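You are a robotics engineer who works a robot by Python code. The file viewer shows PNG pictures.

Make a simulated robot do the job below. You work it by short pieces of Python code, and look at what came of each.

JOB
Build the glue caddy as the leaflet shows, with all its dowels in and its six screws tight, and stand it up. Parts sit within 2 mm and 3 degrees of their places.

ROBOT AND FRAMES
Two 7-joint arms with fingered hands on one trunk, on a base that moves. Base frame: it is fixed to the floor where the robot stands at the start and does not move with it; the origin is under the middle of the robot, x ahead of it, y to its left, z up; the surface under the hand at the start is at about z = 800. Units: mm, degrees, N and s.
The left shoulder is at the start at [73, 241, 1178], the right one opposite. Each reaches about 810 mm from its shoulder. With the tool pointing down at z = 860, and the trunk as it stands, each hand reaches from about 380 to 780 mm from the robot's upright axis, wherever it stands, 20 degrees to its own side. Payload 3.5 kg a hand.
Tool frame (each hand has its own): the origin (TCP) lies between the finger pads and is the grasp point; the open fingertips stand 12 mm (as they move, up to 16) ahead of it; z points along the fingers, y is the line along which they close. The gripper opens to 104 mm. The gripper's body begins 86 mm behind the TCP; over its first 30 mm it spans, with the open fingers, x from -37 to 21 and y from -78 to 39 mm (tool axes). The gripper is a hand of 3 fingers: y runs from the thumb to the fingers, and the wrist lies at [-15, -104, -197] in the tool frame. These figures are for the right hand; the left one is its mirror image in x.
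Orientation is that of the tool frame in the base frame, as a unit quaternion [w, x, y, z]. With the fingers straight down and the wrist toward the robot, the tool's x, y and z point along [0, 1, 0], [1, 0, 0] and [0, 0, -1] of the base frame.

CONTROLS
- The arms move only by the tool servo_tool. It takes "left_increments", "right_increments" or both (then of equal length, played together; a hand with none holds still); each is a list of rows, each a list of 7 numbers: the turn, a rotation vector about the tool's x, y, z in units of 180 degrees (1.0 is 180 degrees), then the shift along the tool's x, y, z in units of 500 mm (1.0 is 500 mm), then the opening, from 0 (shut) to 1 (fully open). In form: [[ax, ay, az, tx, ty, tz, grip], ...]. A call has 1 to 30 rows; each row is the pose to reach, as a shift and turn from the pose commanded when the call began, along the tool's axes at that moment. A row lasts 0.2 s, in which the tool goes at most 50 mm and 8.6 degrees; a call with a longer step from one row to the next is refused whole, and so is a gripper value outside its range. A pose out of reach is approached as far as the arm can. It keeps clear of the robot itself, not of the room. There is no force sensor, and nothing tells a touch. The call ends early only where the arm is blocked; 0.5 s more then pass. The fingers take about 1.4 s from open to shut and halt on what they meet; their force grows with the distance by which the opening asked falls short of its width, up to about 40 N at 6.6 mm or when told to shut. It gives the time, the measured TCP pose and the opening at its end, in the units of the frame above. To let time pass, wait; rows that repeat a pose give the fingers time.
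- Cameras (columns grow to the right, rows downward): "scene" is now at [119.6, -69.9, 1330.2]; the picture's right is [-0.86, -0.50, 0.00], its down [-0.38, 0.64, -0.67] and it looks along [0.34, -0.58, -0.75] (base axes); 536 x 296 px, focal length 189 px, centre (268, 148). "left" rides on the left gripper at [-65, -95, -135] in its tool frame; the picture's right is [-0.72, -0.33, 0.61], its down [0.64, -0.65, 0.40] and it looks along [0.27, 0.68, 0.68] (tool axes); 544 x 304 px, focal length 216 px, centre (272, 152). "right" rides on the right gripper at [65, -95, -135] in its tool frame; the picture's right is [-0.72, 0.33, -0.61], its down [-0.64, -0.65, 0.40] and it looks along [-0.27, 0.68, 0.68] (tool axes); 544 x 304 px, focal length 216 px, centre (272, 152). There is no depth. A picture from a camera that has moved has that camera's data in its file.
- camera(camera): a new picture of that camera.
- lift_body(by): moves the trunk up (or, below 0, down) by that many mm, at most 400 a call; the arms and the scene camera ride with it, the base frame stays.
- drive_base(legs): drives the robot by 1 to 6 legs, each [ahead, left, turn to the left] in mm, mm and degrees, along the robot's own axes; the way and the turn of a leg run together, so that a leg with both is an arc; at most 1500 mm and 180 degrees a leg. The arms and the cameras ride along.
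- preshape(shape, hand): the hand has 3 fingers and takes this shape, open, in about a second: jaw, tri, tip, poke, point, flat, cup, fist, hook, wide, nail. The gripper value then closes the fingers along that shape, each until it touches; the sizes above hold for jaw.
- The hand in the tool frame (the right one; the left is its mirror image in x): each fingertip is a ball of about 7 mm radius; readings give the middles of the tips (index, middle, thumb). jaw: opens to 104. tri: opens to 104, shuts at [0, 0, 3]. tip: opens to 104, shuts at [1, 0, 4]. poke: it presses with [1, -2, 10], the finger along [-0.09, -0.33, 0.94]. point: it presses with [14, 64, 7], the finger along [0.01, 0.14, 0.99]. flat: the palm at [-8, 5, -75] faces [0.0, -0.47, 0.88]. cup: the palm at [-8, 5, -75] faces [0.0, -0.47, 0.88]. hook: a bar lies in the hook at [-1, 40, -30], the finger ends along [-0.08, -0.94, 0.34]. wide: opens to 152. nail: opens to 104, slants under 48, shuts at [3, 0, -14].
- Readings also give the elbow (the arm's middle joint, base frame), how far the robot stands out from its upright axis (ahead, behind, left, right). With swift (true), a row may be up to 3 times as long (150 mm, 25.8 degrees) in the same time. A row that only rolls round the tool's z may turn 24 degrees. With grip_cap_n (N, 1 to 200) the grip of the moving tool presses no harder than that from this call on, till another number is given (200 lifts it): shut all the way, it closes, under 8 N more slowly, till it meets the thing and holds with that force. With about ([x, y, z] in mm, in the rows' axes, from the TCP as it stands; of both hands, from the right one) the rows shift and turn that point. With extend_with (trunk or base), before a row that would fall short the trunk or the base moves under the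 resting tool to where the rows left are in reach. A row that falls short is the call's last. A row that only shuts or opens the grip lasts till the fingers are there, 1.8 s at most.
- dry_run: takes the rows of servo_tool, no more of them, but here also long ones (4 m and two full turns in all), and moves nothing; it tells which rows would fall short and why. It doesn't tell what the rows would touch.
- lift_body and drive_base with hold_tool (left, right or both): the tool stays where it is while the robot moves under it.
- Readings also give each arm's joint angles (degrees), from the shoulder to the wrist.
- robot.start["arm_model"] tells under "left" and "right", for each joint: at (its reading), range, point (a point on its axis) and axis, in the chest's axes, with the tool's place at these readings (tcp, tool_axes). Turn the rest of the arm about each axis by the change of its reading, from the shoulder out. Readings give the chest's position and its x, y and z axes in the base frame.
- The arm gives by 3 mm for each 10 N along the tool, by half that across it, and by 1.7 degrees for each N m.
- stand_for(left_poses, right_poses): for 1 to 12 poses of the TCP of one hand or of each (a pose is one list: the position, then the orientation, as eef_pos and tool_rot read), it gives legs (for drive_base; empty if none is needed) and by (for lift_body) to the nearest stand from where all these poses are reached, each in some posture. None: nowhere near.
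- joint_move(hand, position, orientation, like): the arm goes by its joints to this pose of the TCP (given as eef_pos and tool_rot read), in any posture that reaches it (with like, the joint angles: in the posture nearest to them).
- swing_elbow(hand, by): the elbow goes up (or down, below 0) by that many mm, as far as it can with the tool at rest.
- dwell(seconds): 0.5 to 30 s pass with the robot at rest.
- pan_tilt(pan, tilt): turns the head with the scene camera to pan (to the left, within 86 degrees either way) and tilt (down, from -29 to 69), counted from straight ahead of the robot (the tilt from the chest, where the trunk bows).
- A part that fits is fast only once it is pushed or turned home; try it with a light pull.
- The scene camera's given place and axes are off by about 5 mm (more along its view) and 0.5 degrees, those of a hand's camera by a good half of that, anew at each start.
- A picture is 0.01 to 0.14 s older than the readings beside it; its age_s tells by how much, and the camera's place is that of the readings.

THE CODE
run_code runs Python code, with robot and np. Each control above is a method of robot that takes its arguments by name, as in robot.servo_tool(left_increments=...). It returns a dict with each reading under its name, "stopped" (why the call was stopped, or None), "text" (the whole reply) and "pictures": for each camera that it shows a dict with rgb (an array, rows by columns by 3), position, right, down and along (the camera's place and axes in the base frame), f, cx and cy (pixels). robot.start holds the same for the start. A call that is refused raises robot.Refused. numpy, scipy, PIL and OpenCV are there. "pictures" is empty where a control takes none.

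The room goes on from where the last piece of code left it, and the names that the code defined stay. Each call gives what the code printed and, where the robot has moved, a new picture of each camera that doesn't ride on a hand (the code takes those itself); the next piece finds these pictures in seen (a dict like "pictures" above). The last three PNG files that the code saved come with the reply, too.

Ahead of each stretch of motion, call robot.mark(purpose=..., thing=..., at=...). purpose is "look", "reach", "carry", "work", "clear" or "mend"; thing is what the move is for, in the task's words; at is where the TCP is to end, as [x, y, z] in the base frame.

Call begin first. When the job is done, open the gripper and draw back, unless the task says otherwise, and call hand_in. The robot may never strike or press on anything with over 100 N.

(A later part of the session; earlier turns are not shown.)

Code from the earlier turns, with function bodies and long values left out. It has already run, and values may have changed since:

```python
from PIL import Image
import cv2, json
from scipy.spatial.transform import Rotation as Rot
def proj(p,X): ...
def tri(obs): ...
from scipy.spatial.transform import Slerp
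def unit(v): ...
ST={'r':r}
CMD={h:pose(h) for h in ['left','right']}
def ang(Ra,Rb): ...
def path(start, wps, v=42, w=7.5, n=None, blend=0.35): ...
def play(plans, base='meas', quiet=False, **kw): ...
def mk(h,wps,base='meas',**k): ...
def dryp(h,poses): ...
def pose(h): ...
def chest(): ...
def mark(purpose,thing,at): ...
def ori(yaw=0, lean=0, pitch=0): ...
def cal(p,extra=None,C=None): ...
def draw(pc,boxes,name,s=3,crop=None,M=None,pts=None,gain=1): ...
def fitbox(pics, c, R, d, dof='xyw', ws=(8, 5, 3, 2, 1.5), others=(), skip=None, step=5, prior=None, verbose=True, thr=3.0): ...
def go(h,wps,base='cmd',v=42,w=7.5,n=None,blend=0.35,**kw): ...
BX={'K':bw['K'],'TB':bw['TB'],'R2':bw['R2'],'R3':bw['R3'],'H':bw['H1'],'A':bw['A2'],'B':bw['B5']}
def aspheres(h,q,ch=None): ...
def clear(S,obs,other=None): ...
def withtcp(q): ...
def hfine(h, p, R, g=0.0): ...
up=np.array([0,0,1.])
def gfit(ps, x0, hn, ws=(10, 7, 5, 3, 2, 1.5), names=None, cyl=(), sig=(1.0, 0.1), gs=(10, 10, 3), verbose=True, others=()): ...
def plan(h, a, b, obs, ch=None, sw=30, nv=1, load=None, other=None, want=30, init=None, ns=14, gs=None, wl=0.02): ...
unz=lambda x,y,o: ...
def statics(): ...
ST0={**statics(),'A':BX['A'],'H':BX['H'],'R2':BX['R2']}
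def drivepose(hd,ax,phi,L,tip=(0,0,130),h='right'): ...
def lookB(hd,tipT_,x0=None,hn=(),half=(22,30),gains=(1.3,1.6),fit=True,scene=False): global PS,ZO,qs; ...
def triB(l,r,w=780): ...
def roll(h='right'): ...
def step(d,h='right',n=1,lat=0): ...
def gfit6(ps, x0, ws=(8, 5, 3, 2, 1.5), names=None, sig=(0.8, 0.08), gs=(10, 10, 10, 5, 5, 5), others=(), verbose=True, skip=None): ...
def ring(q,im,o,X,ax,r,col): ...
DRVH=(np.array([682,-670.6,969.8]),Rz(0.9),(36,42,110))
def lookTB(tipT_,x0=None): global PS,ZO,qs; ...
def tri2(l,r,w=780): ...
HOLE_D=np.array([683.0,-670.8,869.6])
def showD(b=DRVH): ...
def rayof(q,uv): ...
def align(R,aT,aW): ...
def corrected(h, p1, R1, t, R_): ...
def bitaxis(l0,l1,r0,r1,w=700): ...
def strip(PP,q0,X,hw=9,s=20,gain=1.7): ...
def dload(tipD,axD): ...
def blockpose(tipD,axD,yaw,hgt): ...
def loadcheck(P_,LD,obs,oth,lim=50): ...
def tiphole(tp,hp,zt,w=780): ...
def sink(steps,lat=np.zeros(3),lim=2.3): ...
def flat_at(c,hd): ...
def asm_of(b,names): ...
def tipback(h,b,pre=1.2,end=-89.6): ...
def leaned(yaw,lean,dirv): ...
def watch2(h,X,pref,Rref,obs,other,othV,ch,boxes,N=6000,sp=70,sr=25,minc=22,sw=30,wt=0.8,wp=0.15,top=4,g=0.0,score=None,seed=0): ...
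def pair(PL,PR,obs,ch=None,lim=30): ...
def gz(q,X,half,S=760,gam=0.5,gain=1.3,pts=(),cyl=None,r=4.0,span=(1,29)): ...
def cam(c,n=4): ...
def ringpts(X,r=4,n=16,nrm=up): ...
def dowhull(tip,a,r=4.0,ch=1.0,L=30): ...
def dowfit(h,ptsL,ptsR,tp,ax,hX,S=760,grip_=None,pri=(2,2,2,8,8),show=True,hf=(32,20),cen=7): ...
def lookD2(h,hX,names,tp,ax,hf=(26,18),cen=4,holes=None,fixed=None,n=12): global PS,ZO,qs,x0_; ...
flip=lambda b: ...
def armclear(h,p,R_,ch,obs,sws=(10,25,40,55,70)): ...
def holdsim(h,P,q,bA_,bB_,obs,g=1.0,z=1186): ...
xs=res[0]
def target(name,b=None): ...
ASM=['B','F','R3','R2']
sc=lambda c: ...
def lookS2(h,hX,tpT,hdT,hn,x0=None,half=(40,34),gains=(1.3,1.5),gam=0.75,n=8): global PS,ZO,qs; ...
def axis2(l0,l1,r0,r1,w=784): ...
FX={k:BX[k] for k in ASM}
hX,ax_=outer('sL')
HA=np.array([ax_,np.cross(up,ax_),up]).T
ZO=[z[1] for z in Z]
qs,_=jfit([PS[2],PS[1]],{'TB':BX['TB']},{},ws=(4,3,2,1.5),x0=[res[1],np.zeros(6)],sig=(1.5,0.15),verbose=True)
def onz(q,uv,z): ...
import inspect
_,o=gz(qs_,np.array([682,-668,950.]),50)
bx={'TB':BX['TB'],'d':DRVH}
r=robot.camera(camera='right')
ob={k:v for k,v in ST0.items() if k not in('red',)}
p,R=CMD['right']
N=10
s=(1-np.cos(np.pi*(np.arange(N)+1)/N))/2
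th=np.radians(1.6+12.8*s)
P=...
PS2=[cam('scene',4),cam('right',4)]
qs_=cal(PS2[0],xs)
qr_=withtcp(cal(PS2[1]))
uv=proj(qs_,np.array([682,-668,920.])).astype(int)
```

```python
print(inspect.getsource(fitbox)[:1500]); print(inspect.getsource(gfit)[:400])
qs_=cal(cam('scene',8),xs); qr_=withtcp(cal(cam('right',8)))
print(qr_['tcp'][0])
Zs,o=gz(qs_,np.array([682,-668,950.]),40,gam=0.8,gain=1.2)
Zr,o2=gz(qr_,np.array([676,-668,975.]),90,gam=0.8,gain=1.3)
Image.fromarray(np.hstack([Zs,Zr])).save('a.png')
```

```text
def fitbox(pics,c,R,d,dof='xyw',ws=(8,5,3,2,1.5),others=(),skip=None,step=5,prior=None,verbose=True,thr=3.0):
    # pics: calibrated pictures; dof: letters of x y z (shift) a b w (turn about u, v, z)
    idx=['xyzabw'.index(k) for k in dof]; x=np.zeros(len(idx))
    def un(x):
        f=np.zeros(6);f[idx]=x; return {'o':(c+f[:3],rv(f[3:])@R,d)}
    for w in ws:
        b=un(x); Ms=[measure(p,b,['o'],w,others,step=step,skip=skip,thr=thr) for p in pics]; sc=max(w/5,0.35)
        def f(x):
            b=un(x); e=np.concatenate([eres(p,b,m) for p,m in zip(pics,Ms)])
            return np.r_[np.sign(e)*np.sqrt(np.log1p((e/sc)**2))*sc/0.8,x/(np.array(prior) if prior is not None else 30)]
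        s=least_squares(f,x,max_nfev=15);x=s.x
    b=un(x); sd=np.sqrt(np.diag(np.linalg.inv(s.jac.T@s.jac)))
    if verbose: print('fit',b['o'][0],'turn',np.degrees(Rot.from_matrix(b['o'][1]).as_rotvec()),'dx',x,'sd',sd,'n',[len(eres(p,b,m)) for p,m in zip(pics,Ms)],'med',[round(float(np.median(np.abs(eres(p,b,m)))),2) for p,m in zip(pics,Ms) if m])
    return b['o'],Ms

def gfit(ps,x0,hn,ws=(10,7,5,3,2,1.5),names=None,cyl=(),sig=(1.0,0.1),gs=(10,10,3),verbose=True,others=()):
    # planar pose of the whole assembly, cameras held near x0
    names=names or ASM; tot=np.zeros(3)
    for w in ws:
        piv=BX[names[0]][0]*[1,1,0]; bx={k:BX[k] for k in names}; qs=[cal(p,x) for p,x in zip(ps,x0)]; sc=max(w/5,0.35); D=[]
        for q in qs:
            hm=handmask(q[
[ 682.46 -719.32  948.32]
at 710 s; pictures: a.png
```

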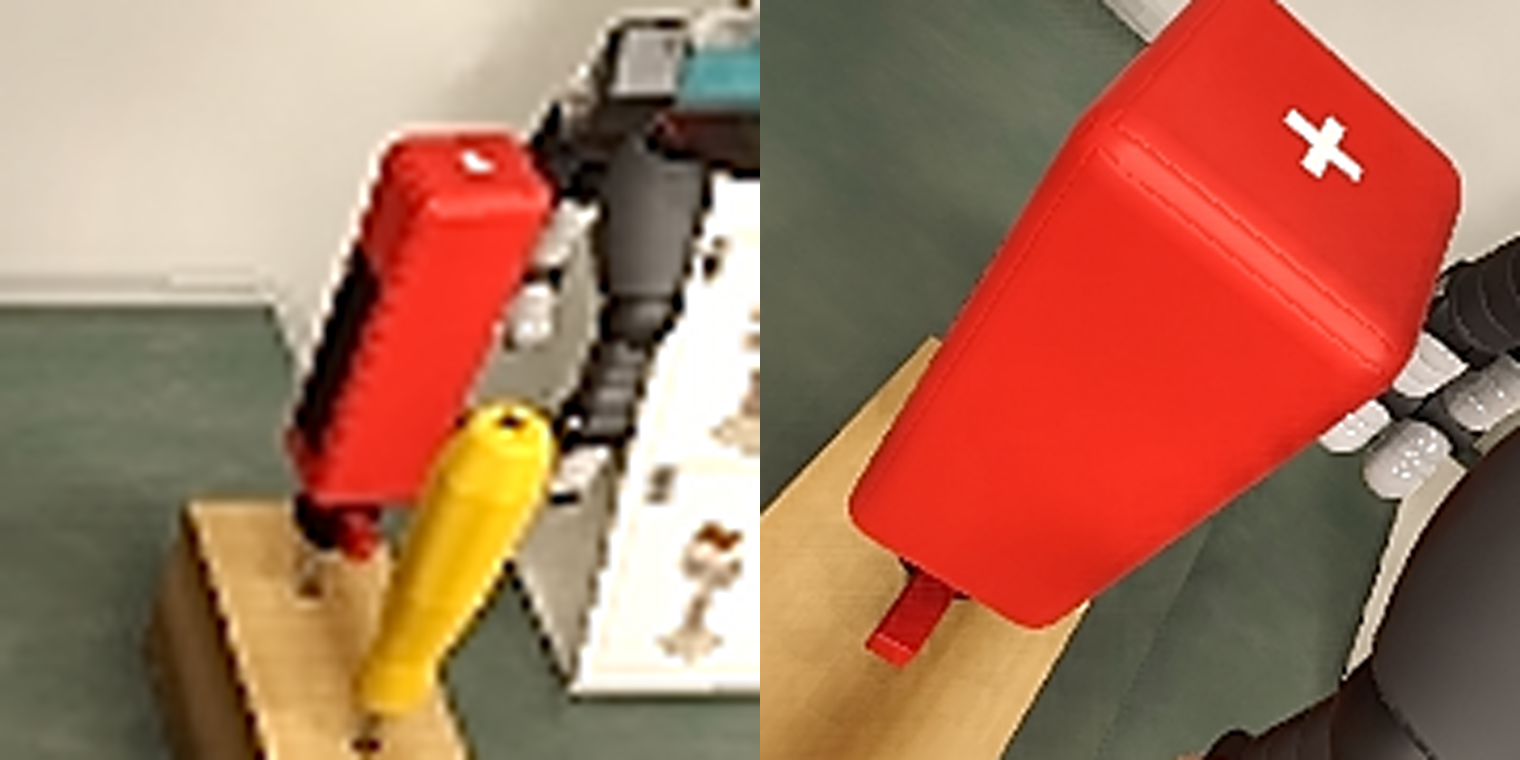

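```python
c,R0,d=BX['TB']; oldTB=BX['TB']
b,_=fitbox([qs_,qr_],c+[-6,0,0],R0,d,'xyw',ws=(4,3,2,1.5)); print(b[0]-c)
X,e=tri([(qs_,*unz(475,160,o)),(qr_,*unz(1323-760,146,o2))]); print('cross',X,e, onz(qr_,unz(1323-760,146,o2),1024.6))
for nm,uv in dict(a=(1118,122),b=(1385,345),c=(1225,8),d=(1455,180)).items(): print(nm,onz(qr_,unz(uv[0]-760,uv[1],o2),1024.6).round(1))
print('hole',onz(qs_,unz(312,585,o),869.6))
for dd in [(36,42,110),(42,36,110)]:
    bd,_=fitbox([qs_,qr_],np.array([676,-669,969.8]),np.eye(3),dd,'xyabw',ws=(6,4,3,2,1.5)); print(dd,bd[0],bd[0]+bd[1][:,2]*55)
    if dd[0]==36: bd1=bd
Image.fromarray(draw(qr_,{'TB':b,'d':bd1,'e':bd},None,2.5,gain=1.3)).save('a.png')
uv=proj(qs_,np.array([682,-668,920.])).astype(int)
Image.fromarray(draw(qs_,{'TB':b,'d':bd1},None,6,(uv[0]-70,0,uv[0]+70,140),gain=1.1)).save('b.png')
```

```text
fit [ 632.44 -667.95  834.91] turn [ 0.    0.   90.47] dx [-2.36  2.65 -0.03] sd [1.08 0.08 0.11] n [45, 68] med [0.38, 0.04]
[-8.36  2.65  0.  ]
cross [ 669.95 -662.62 1030.28] [array([-0. , -0.2]), array([-0.4,  0.9])] [ 679.29 -663.51 1024.6 ]
a [ 658.8 -646.3 1024.6]
b [ 660.2 -680.3 1024.6]
c [ 686.  -645.8 1024.6]
d [ 694.6 -680.3 1024.6]
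hole [ 677.95 -671.92  869.6 ]
fit [ 677.1  -665.01  969.8 ] turn [-1.14 -0.29  1.63] dx [ 1.1   3.99 -1.14 -0.29  1.63] sd [0.17 0.19 0.17 0.14 0.56] n [33, 77] med [0.47, 0.21]
(36, 42, 110) [ 677.1  -665.01  969.8 ] [ 676.8  -663.91 1024.79]
fit [ 676.32 -667.23  969.8 ] turn [-1.76 -0.43 -6.85] dx [ 0.32  1.77 -1.76 -0.43 -6.85] sd [0.24 0.23 0.25 0.21 0.59] n [31, 48] med [0.73, 0.44]
(42, 36, 110) [ 676.32 -667.23  969.8 ] [ 676.01 -665.52 1024.77]
at 710 s; pictures: a.png, b.png
```

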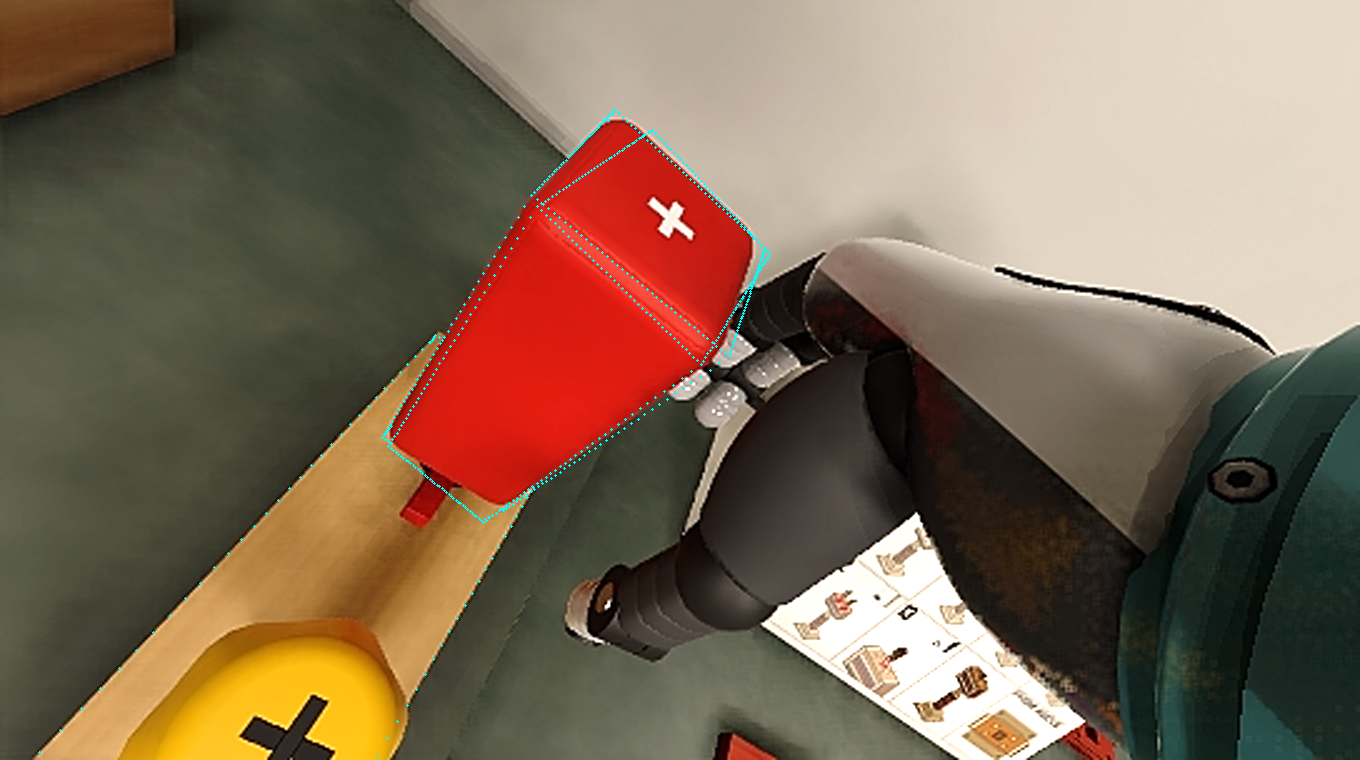

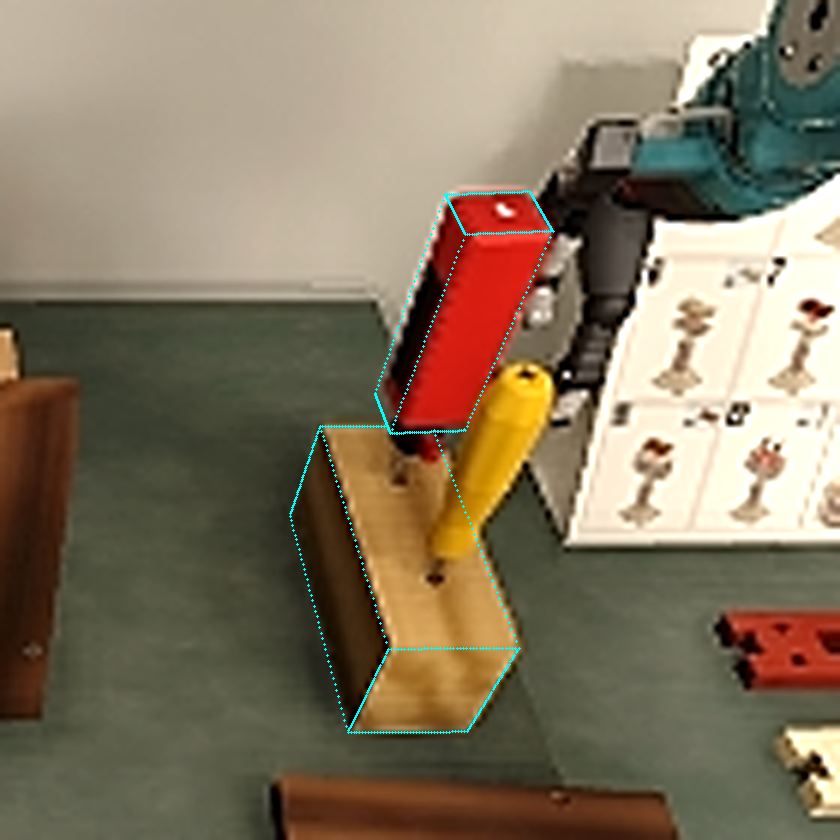

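```python
sh=b[0]-oldTB[0]; BX['TB']=b; HOLE_D=HOLE_D+sh
for k in ('TB','yellow','red'): ST0[k]=(ST0[k][0]+sh,ST0[k][1],ST0[k][2])
p,R=CMD['right']; tgt=np.array([676.5,-666.3,965.])
P=mk('right',[(np.array([679,-717,996.]),ori(0),0.75),(np.array([676.5,-666.3,996.]),ori(0),0.75),(tgt,ori(0),0.68)],'cmd',n=8,blend=0.25)
ob={'drv':(np.array([676,-665.5,972.]),np.eye(3),(42,42,112)),'yellow':ST0['yellow']}
for x in P: print(x[0].round(0),{k:round(v) for k,v in clear(hfine('right',*x),ob).items()})
```

```text
[ 681. -719.  959.] {'drv': 14, 'yellow': 36}
[ 680. -718.  977.] {'drv': 20, 'yellow': 36}
[ 679. -714.  993.] {'drv': 26, 'yellow': 33}
[ 678. -699.  996.] {'drv': 18, 'yellow': 22}
[ 677. -680.  996.] {'drv': 16, 'yellow': 17}
[ 677. -667.  991.] {'drv': 16, 'yellow': 16}
[ 676. -666.  973.] {'drv': 4, 'yellow': 18}
[ 676. -666.  965.] {'drv': -2, 'yellow': 19}
at 710 s; pictures: none, as the robot has not moved
```

```python
tgt=np.array([676.5,-666.3,968.])
mark('mend','screwdriver',tgt)
P=mk('right',[(np.array([679,-717,996.]),ori(0),0.75),(np.array([676.5,-666.3,996.]),ori(0),0.75),(tgt,ori(0),0.68)],'cmd',n=8,blend=0.25)
play({'right':P},'cmd')
qs_=cal(cam('scene',2),xs); qr_=withtcp(cal(cam('right',2))); print(qr_['tcp'][0])
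Zs,o=gz(qs_,np.array([682,-668,970.]),40,gam=0.8,gain=1.2)
Zr,o2=gz(qr_,np.array([676,-668,975.]),90,gam=0.7,gain=1.3)
Image.fromarray(np.hstack([Zs,Zr])).save('a.png')
```

```text
right p [ 677.57 -666.04  968.7 ] z [-0.  0. -1.] y [ 1.  0. -0.] open 71.3 cmd-meas [-1.07 -0.26 -0.7 ] 0.19 q [81.5, 23.4, -48.1, 47.4, 45.4, -67.2, 14.4]
t 712.1 stopped None
[ 677.39 -665.6   966.07]
at 712 s; pictures: scene, a.png
```

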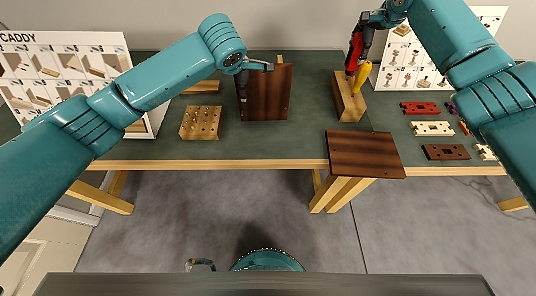

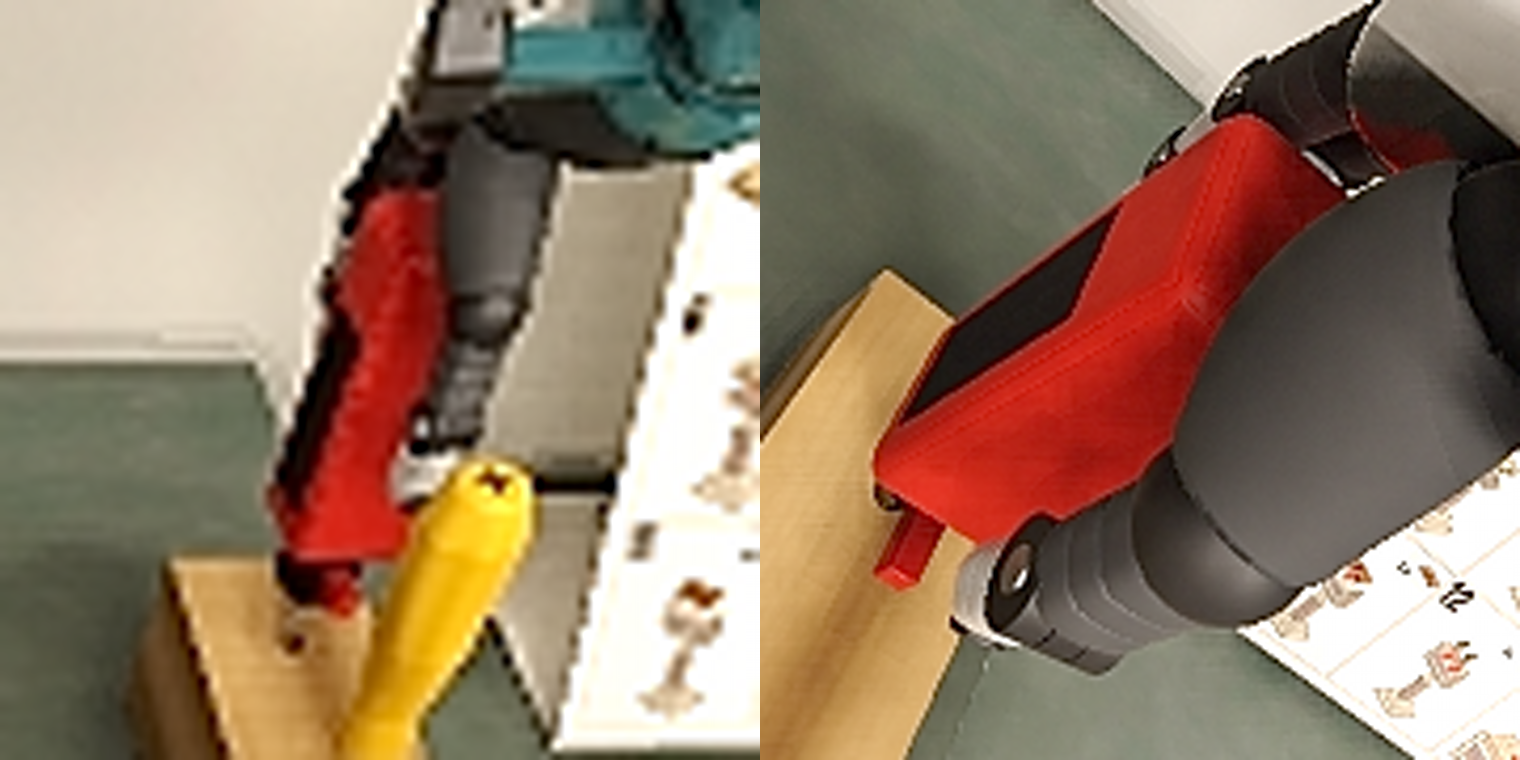

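```python
p,R=CMD['right']; pl,Rl=CMD['left']
mark('reach','screwdriver',p+[0,0,-6])
play({'right':[(p+[-0.5,0,-3.5],R,0.6),(p+[-0.5,0,-6],R,0.5),(p+[-0.5,0,-6],R,0.0)],'left':[(pl,Rl,0.45),(pl,Rl,0.3),(pl,Rl,0.0)]},'cmd',grip_cap_n=40)
print(ST['r']['right_fingertips'],ST['r']['left_fingertips'])
qs_=cal(cam('scene',2),xs); qr_=withtcp(cal(cam('right',2))); print(qr_['tcp'][0])
Zs,o=gz(qs_,np.array([682,-668,940.]),50,gam=0.8,gain=1.2)
Zr,o2=gz(qr_,np.array([676,-668,975.]),90,gam=0.7,gain=1.3)
Image.fromarray(np.hstack([Zs,Zr])).save('a.png')
```

```text
right p [ 676.79 -665.71  961.7 ] z [-0.    0.01 -1.  ] y [ 1.  0. -0.] open 29.1 cmd-meas [-0.79 -0.59  0.3 ] 0.37 q [80.8, 23.5, -48.1, 47.6, 45.3, -66.7, 14.5]
left p [ 550.7  -312.74  930.5 ] z [-0.    0.01 -1.  ] y [ 1.    0.05 -0.  ] open 10.0 cmd-meas [-0.32 -0.95 -0.3 ] 0.37 q [72.8, 17.9, -64.5, 88.8, 31.6, -88.1, 60.8]
t 714.9 stopped None
[[4.0, 23.2, 4.5], [-12.1, 23.4, 3.7], [0.7, -26.8, 3.0]] [[-6.3, 12.5, 3.9], [8.8, 12.5, 3.1], [-1.0, -13.0, 2.2]]
[ 677.76 -665.85  960.77]
at 715 s; pictures: scene, a.png
```

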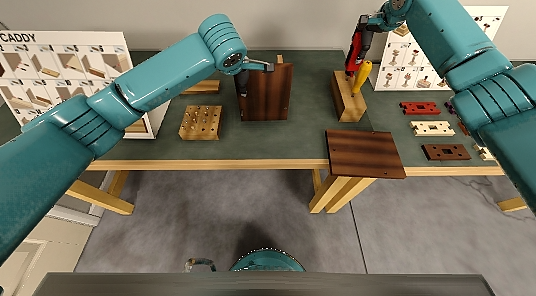

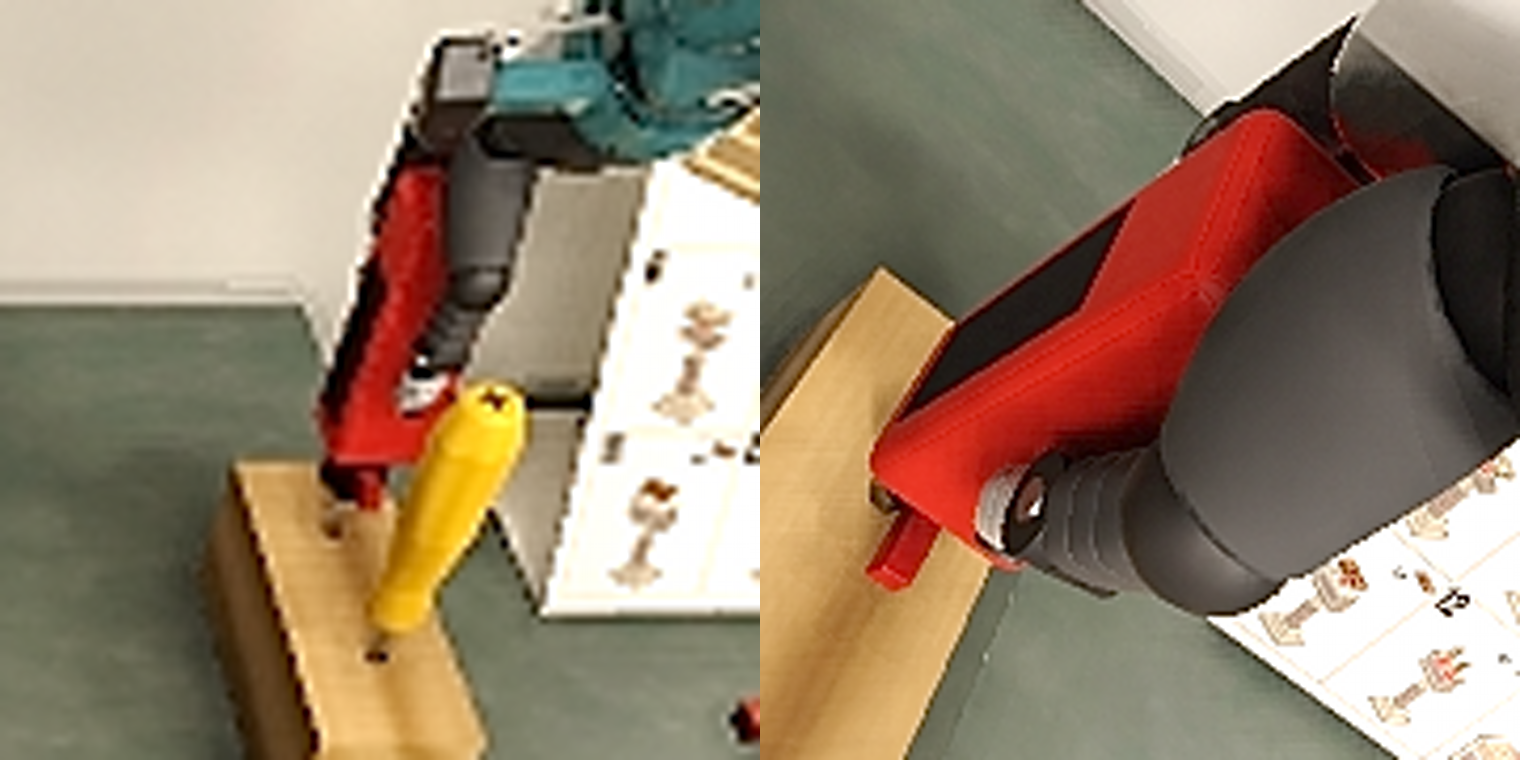

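```python
tipD=np.array([-2,-3,155.]); axD=np.array([0,0,1.])
hd0=hX-ax_*20
pD,RD=drivepose(hd0,ax_,38,22,tip=tipD); print(pD)
p,R=CMD['right']; a=(p+up*80,R,0.0); b_=(pD,RD,0.0)
obs={k:v for k,v in ST0.items() if k!='red'}; obs.update({k:BX[k] for k in ASM})
chs=chest(); ql=np.array(ST['r']['left_joint angles'])
oth=np.vstack([hfine('left',*CMD['left'],0.1),aspheres('left',ql,chs)])
LD=dload(tipD,axD)
sl=Slerp([0,1],Rot.from_matrix([a[1],b_[1]]))
init=[(np.array([585,-723,1119.]),sl(0.33).as_matrix(),0),(np.array([382,-665,917.]),sl(0.67).as_matrix(),0)]
V=plan('right',a,b_,obs,nv=2,load=LD,other=oth,want=30,init=init)
P=path((p,R,0.0),[a]+V,v=42,w=7.0,blend=0.3); print(len(P))
print(loadcheck(P[3:],LD,obs,oth))
pair([(*CMD['left'],0.1)],P,obs)
dryp('right',P)
```

```text
[ 345.35 -308.23  854.78]
via [([580.0, -735.0, 1102.0], 2), ([364.0, -720.0, 884.0], 7)] viol 0.1
27
load {'table': (34, 23), 'TB': (30, 0), 'yellow': (31, 1), 'leaf2': (29, 3), 'A': (29, 15), 'B': (38, 23)}
None
apart [206, 218, 222, 221, 224, 231, 243, 255, 266, 270, 256, 247, 248, 259, 271, 280, 282, 274, 258, 239, 224, 209, 198, 192, 181, 180, 181] ikerr 0.0 jm 27 31 {('L', 'B'): (-5, 26)}
every row is in reach
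right fingertips at the last pose, as now bent (base frame): [[217.0, -401.0, 835.0], [221.0, -392.0, 847.0], [204.0, -436.0, 868.0]]
at 715 s; pictures: scene
```

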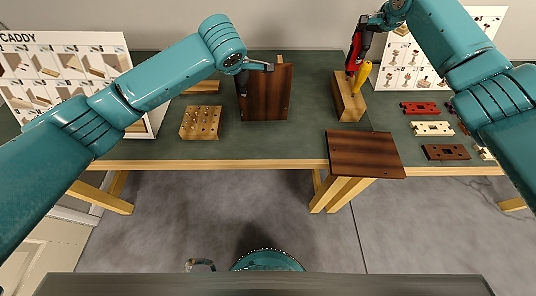

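```python
a=(p+up*97,R,0.0)
P=path((p,R,0.0),[a]+V,v=42,w=7.0,blend=0.28); print(len(P),[ (x[0]-p).round(1).tolist() for x in P[:5]])
loadcheck(P[3:],LD,obs,oth)
pl,Rl=CMD['left']; N=len(P)
PL=[(pl-up*18*np.clip((i-(N-12))/8,0,1),Rl,0.0) for i in range(N)]
mark('carry','screwdriver',pD)
play({'right':P,'left':PL},'cmd')
print(ST['r']['right_fingertips'],ST['r']['left_fingertips'])
PS=[cam('left',2),cam('right',2)]
Image.fromarray(np.vstack([cv2.resize(p_['rgb'],None,fx=2,fy=2,interpolation=cv2.INTER_CUBIC) for p_ in PS[:2]])).save('a.png')
```

```text
28 [[0.0, 0.0, 22.5], [0.0, 0.0, 63.5], [-3.7, -2.7, 95.1], [-16.2, -11.7, 104.2], [-29.9, -21.6, 110.3]]
load {'table': (34, 24), 'TB': (31, 16), 'yellow': (36, 1), 'leaf2': (29, 4), 'A': (28, 15), 'B': (38, 24)}
right p [ 346.44 -309.72  855.4 ] z [ 1.    0.05 -0.  ] y [-0.04  0.79 -0.62] open 27.2 cmd-meas [-1.09  1.49 -0.62] 0.18 q [34.8, 14.6, -88.8, 113.8, -34.1, -65.7, -52.9]
left p [ 551.29 -312.61  928.2 ] z [ 0.01  0.   -1.  ] y [1.   0.05 0.01] open 10.0 cmd-meas [ -0.91  -1.07 -16.  ] 0.62 q [72.5, 17.9, -64.5, 88.6, 30.8, -87.3, 61.0]
t 721.7 stopped None
[[4.0, 23.2, 4.5], [-12.2, 24.2, 4.6], [-2.2, -26.3, 3.3]] [[-7.1, 10.7, 4.4], [7.3, 12.2, 2.8], [0.2, -14.0, 2.2]]
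at 722 s; pictures: scene, a.png
```

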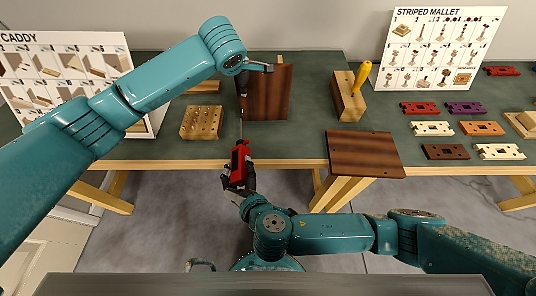

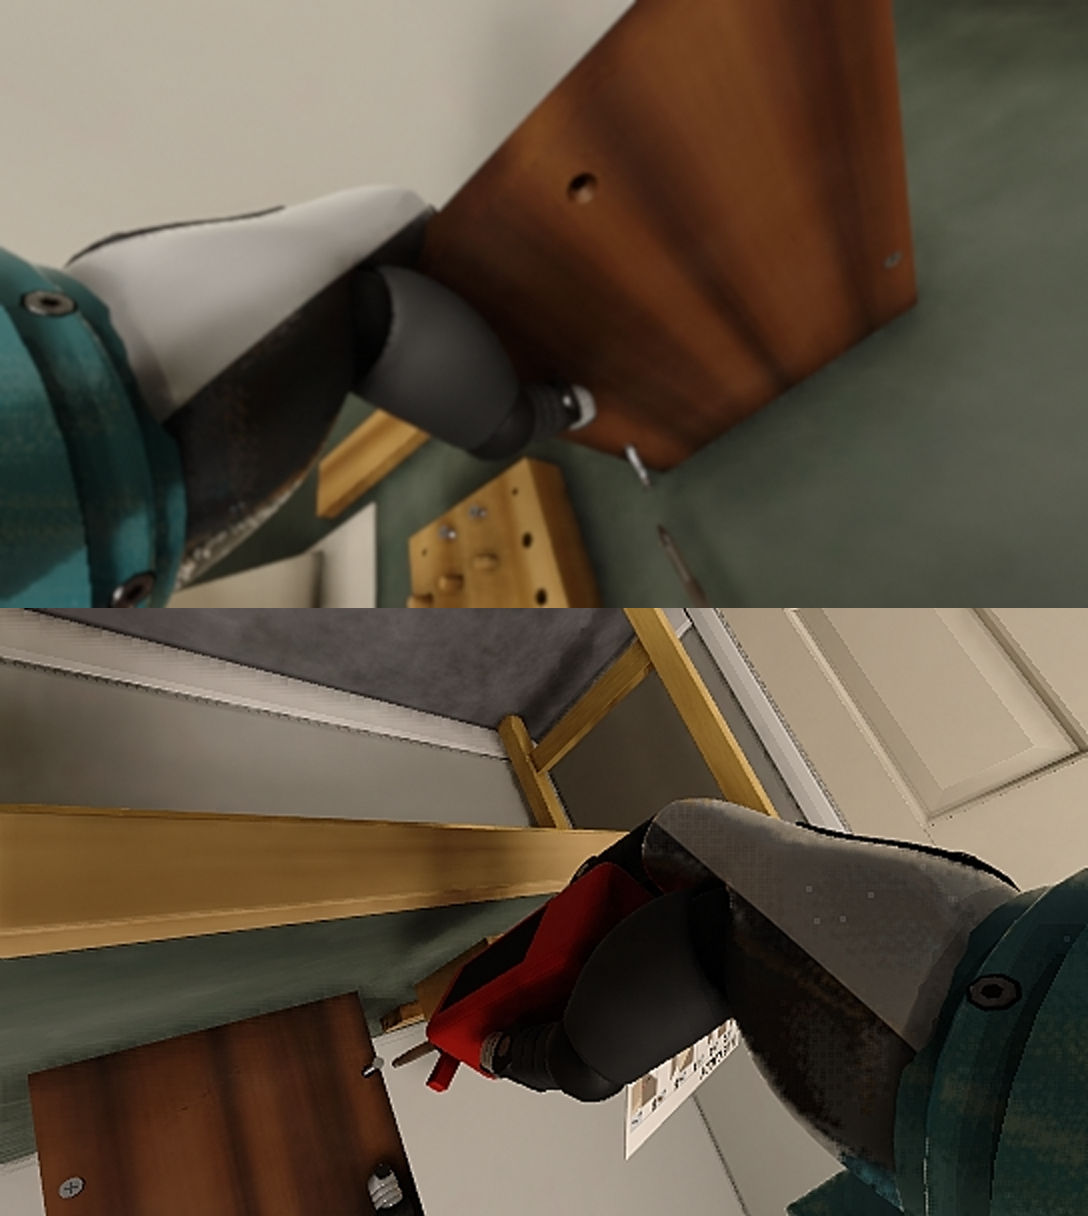

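```python
print(FX.keys(), [np.allclose(FX[k][0],BX[k][0]) for k in FX])
t,R_=lookB(hd0-ax_*7,tipD,x0=[np.zeros(6),np.zeros(6)],hn=('sh',),half=(36,26),gains=(1.5,1.4))
Image.fromarray(np.vstack([draw(q,FX,None,2,gain=1.3) for q in qs])).save('b.png')
```

```text
dict_keys(['B', 'F', 'R3', 'R2']) [False, False, False, False]
left [-1.65 -0.8   1.44 -0.04 -0.1  -0.13] [(71, 0.12), (2, 0.89), 0]
right [-0.5   0.24  0.16 -0.01 -0.03 -0.02] [(41, 0.04), 0, 0]
no slip: bit-head [-12.39  -0.73   1.04] cmd-meas [-1.02  1.54 -0.62]
at 722 s; pictures: a.png, b.png
```

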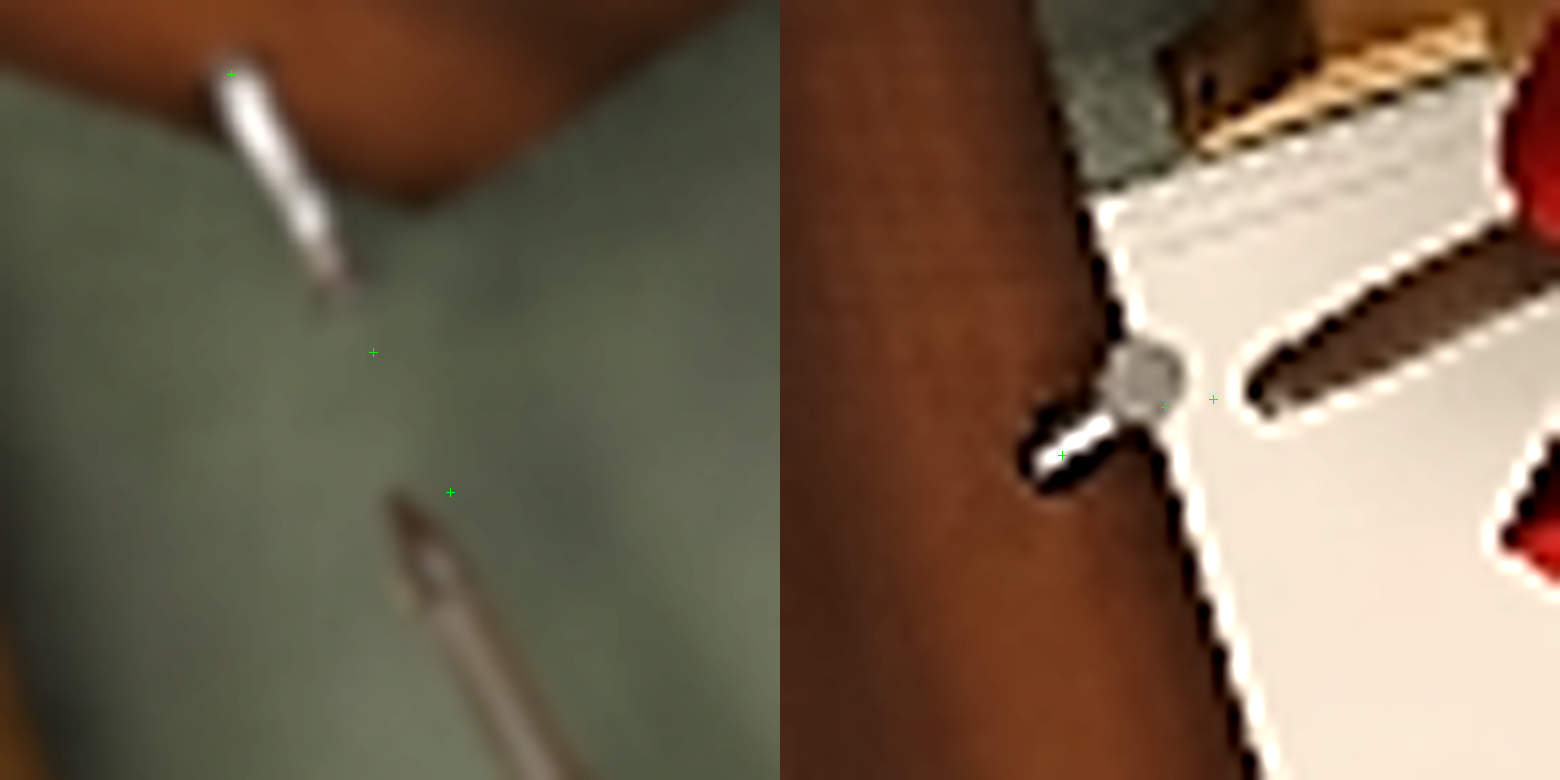

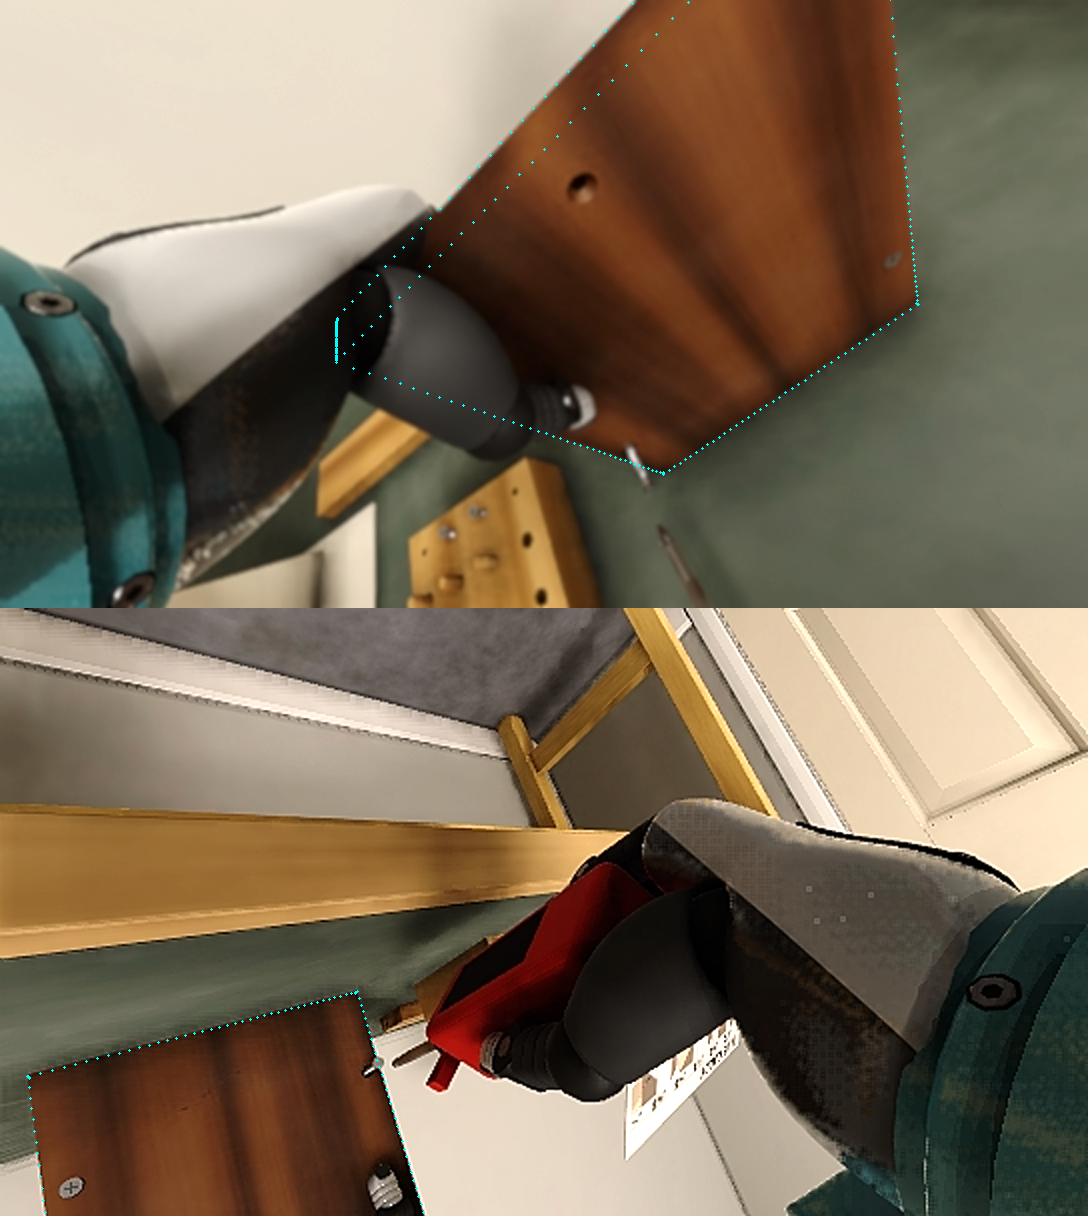

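```python
print(FX['B'][0],BX['B'][0])
Hd=triB((340,293),(1143,380)); Tp=triB((393,488),(1256,402)); Ho=triB((233,72),(1055,457))
ZO3=ZO; axD=bitaxis((405,512),(548,778),(1275,392),(1500,275),w=780)
tipD=R_.T@(Tp-t); print(tipD, 'screw dir',HA.T@unit(Ho-Hd))
```

```text
[ 554.38 -371.04  905.2 ] [ 552.98 -371.62  905.2 ]
rel hole [-20.45   1.36  -3.12] tool [  0.    1.1 173.9] [array([ 0., -0.]), array([ 0., -0.])]
rel hole [-37.39   3.21   2.56] tool [ -5.6  -0.8 157. ] [array([-0.2,  0.2]), array([-0.2,  0. ])]
rel hole [ 0.11 -0.46 -0.03] tool [ -1.3  -2.3 194.5] [array([ 0.1, -0.1]), array([ 0.1, -0. ])]
tool [-0.04  0.01  1.  ] hole [1.   0.03 0.02]
[ -5.62  -0.84 157.01] screw dir [ 0.99 -0.09  0.15]
at 722 s; pictures: none, as the robot has not moved
```

```python
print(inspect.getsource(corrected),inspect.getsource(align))
R1=align(R_,axD,HA@unit(np.array([1,0,0.035]))); p1=Hd-ax_*3.5-R1@tipD
pc,Rc=corrected('right',p1,R1,t,R_); print(pc-CMD['right'][0],ang(Rc,CMD['right'][1]))
mark('work','screw',pc)
go('right',[(pc,Rc,0.0)],n=4)
t,R_=lookB(Hd,tipD,hn=('sh',),half=(24,18),gains=(1.6,1.3))
```

```text
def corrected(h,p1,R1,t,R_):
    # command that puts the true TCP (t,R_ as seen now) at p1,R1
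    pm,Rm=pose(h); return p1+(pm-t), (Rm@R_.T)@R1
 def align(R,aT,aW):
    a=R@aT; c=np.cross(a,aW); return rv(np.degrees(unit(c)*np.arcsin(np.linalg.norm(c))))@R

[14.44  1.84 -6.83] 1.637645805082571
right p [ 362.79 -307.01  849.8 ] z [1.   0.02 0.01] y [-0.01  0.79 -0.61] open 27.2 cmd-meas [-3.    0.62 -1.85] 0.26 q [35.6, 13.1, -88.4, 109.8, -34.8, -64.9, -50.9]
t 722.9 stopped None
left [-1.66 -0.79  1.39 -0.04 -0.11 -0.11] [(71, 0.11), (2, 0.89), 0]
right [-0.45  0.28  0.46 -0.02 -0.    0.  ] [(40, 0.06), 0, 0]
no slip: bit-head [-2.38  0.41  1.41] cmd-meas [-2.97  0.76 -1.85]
at 723 s; pictures: scene, a.png
```

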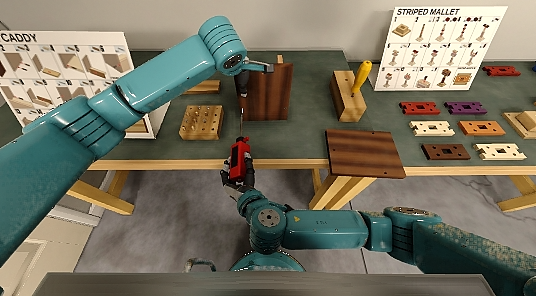

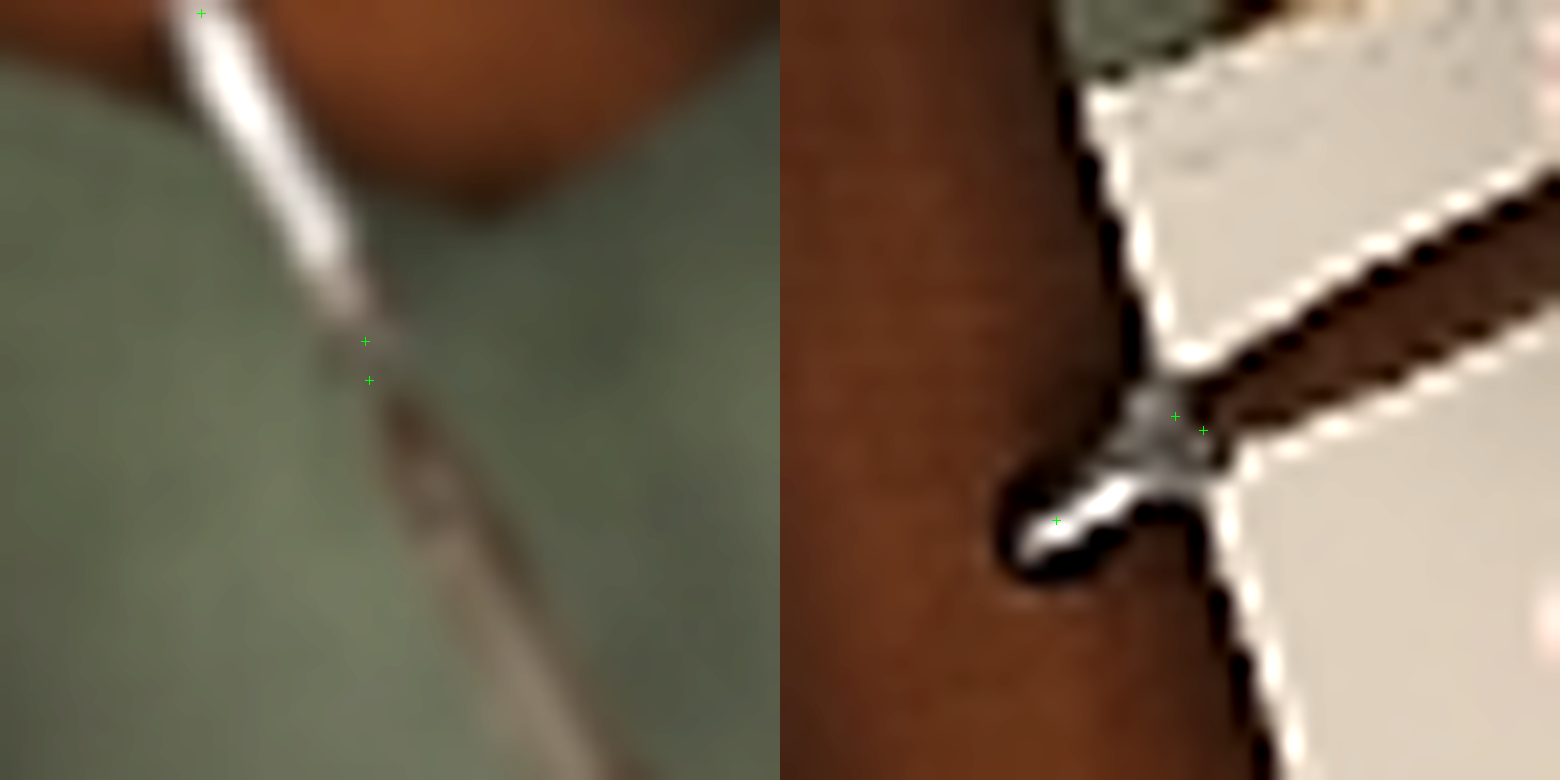

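```python
m0=pose('right')[0].copy(); df0=HA.T@(CMD['right'][0]-m0); print(df0)
step(4.5,n=2,lat=HA@np.array([0,-0.2,-0.5]))
t,R_=lookB(Hd,tipD,hn=('sh',),half=(24,18),gains=(1.6,1.3))
```

```text
[-2.97  0.76 -1.85]
t 723.6 adv [ 1.5  0.7 -1.7] defl [-0.  -0.2 -0.6] twist [-0.27 -0.19 -0.  ] roll 2 [[4.0, 23.2, 4.5], [-12.2, 24.2, 4.6], [-2.2, -26.3, 3.3]]
left [-1.67 -0.79  1.42 -0.05 -0.1  -0.12] [(70, 0.1), (2, 0.88), 0]
right [-0.87  0.27 -0.35 -0.02 -0.05 -0.  ] [(41, 0.06), 0, 0]
no slip: bit-head [0.46 0.45 1.02] cmd-meas [-0.01 -0.18 -0.65]
at 724 s; pictures: scene, a.png
```

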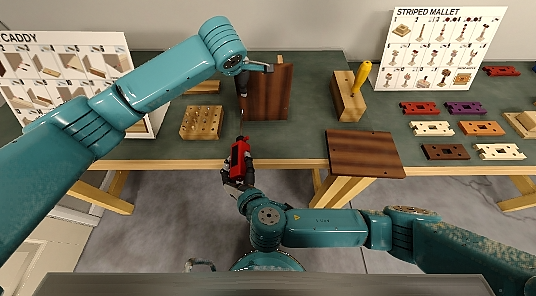

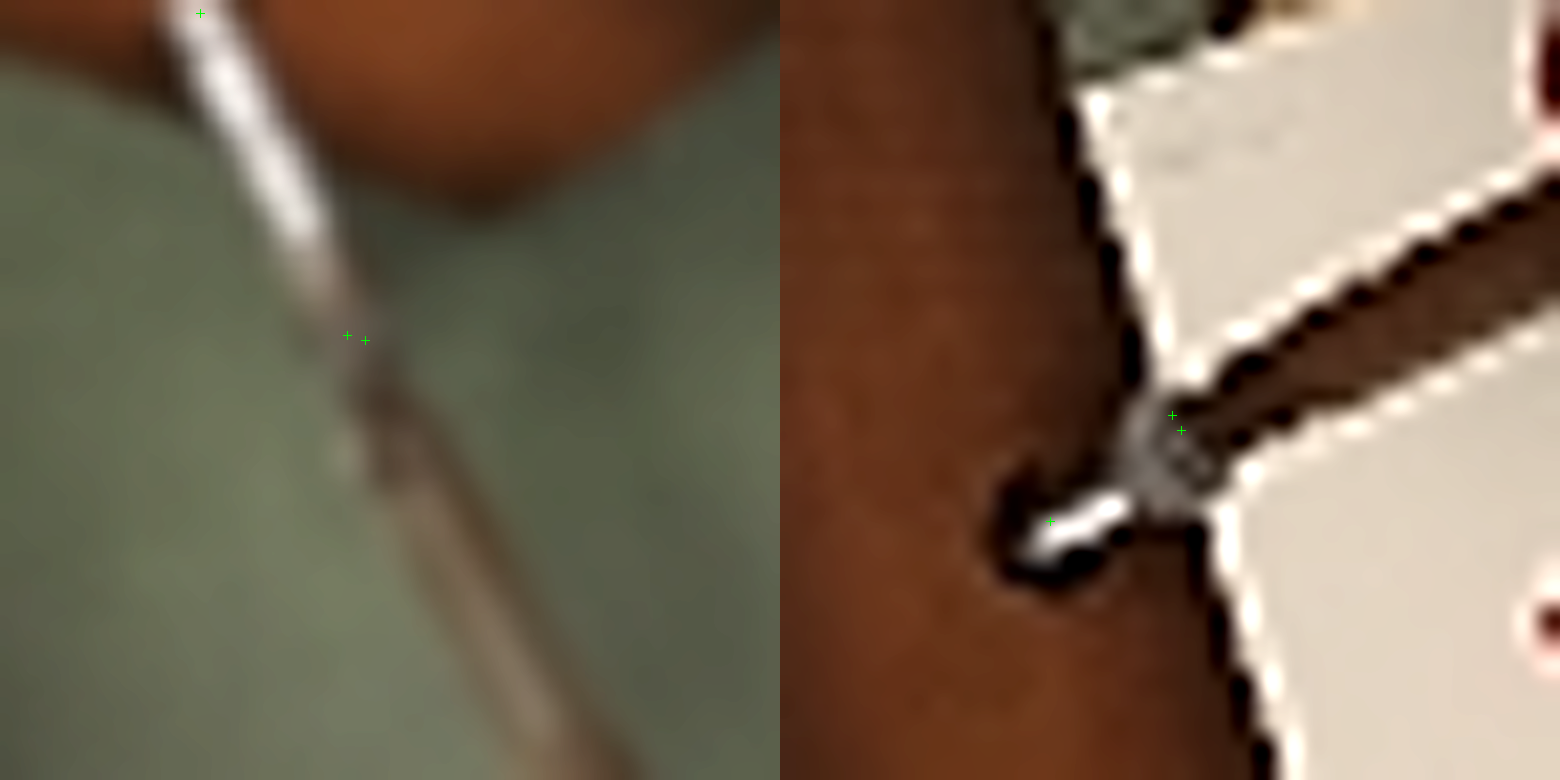

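```python
step(2.5,n=1); step(2.0,n=2,lat=HA@np.array([0,-1.6,2.4]))
t,R_=lookB(hX-ax_*20,tipD,hn=('sh',),half=(24,18),gains=(1.6,1.3))
```

```text
t 724.1 adv [ 3.5 -0.5 -1.5] defl [ 0.5  1.  -0.8] twist [-0.2  -0.15  0.07] roll 2 [[4.0, 23.2, 4.5], [-12.2, 24.2, 4.6], [-2.2, -26.3, 3.3]]
t 724.7 adv [ 2.2 -0.4  0.6] defl [ 3.8 -0.7 -0.5] twist [-0.39 -0.13  0.08] roll 2 [[4.0, 23.2, 4.5], [-11.3, 23.7, 3.4], [-2.2, -26.3, 3.3]]
left [-1.62 -0.77  1.37 -0.04 -0.11 -0.12] [(72, 0.1), (2, 0.94), 0]
right [ 0.31 -0.1   0.11 -0.01  0.02 -0.  ] [(41, 0.06), 0, 0]
no slip: bit-head [3.82 0.86 0.52] cmd-meas [ 3.78 -0.65 -0.55]
at 725 s; pictures: scene, a.png
```

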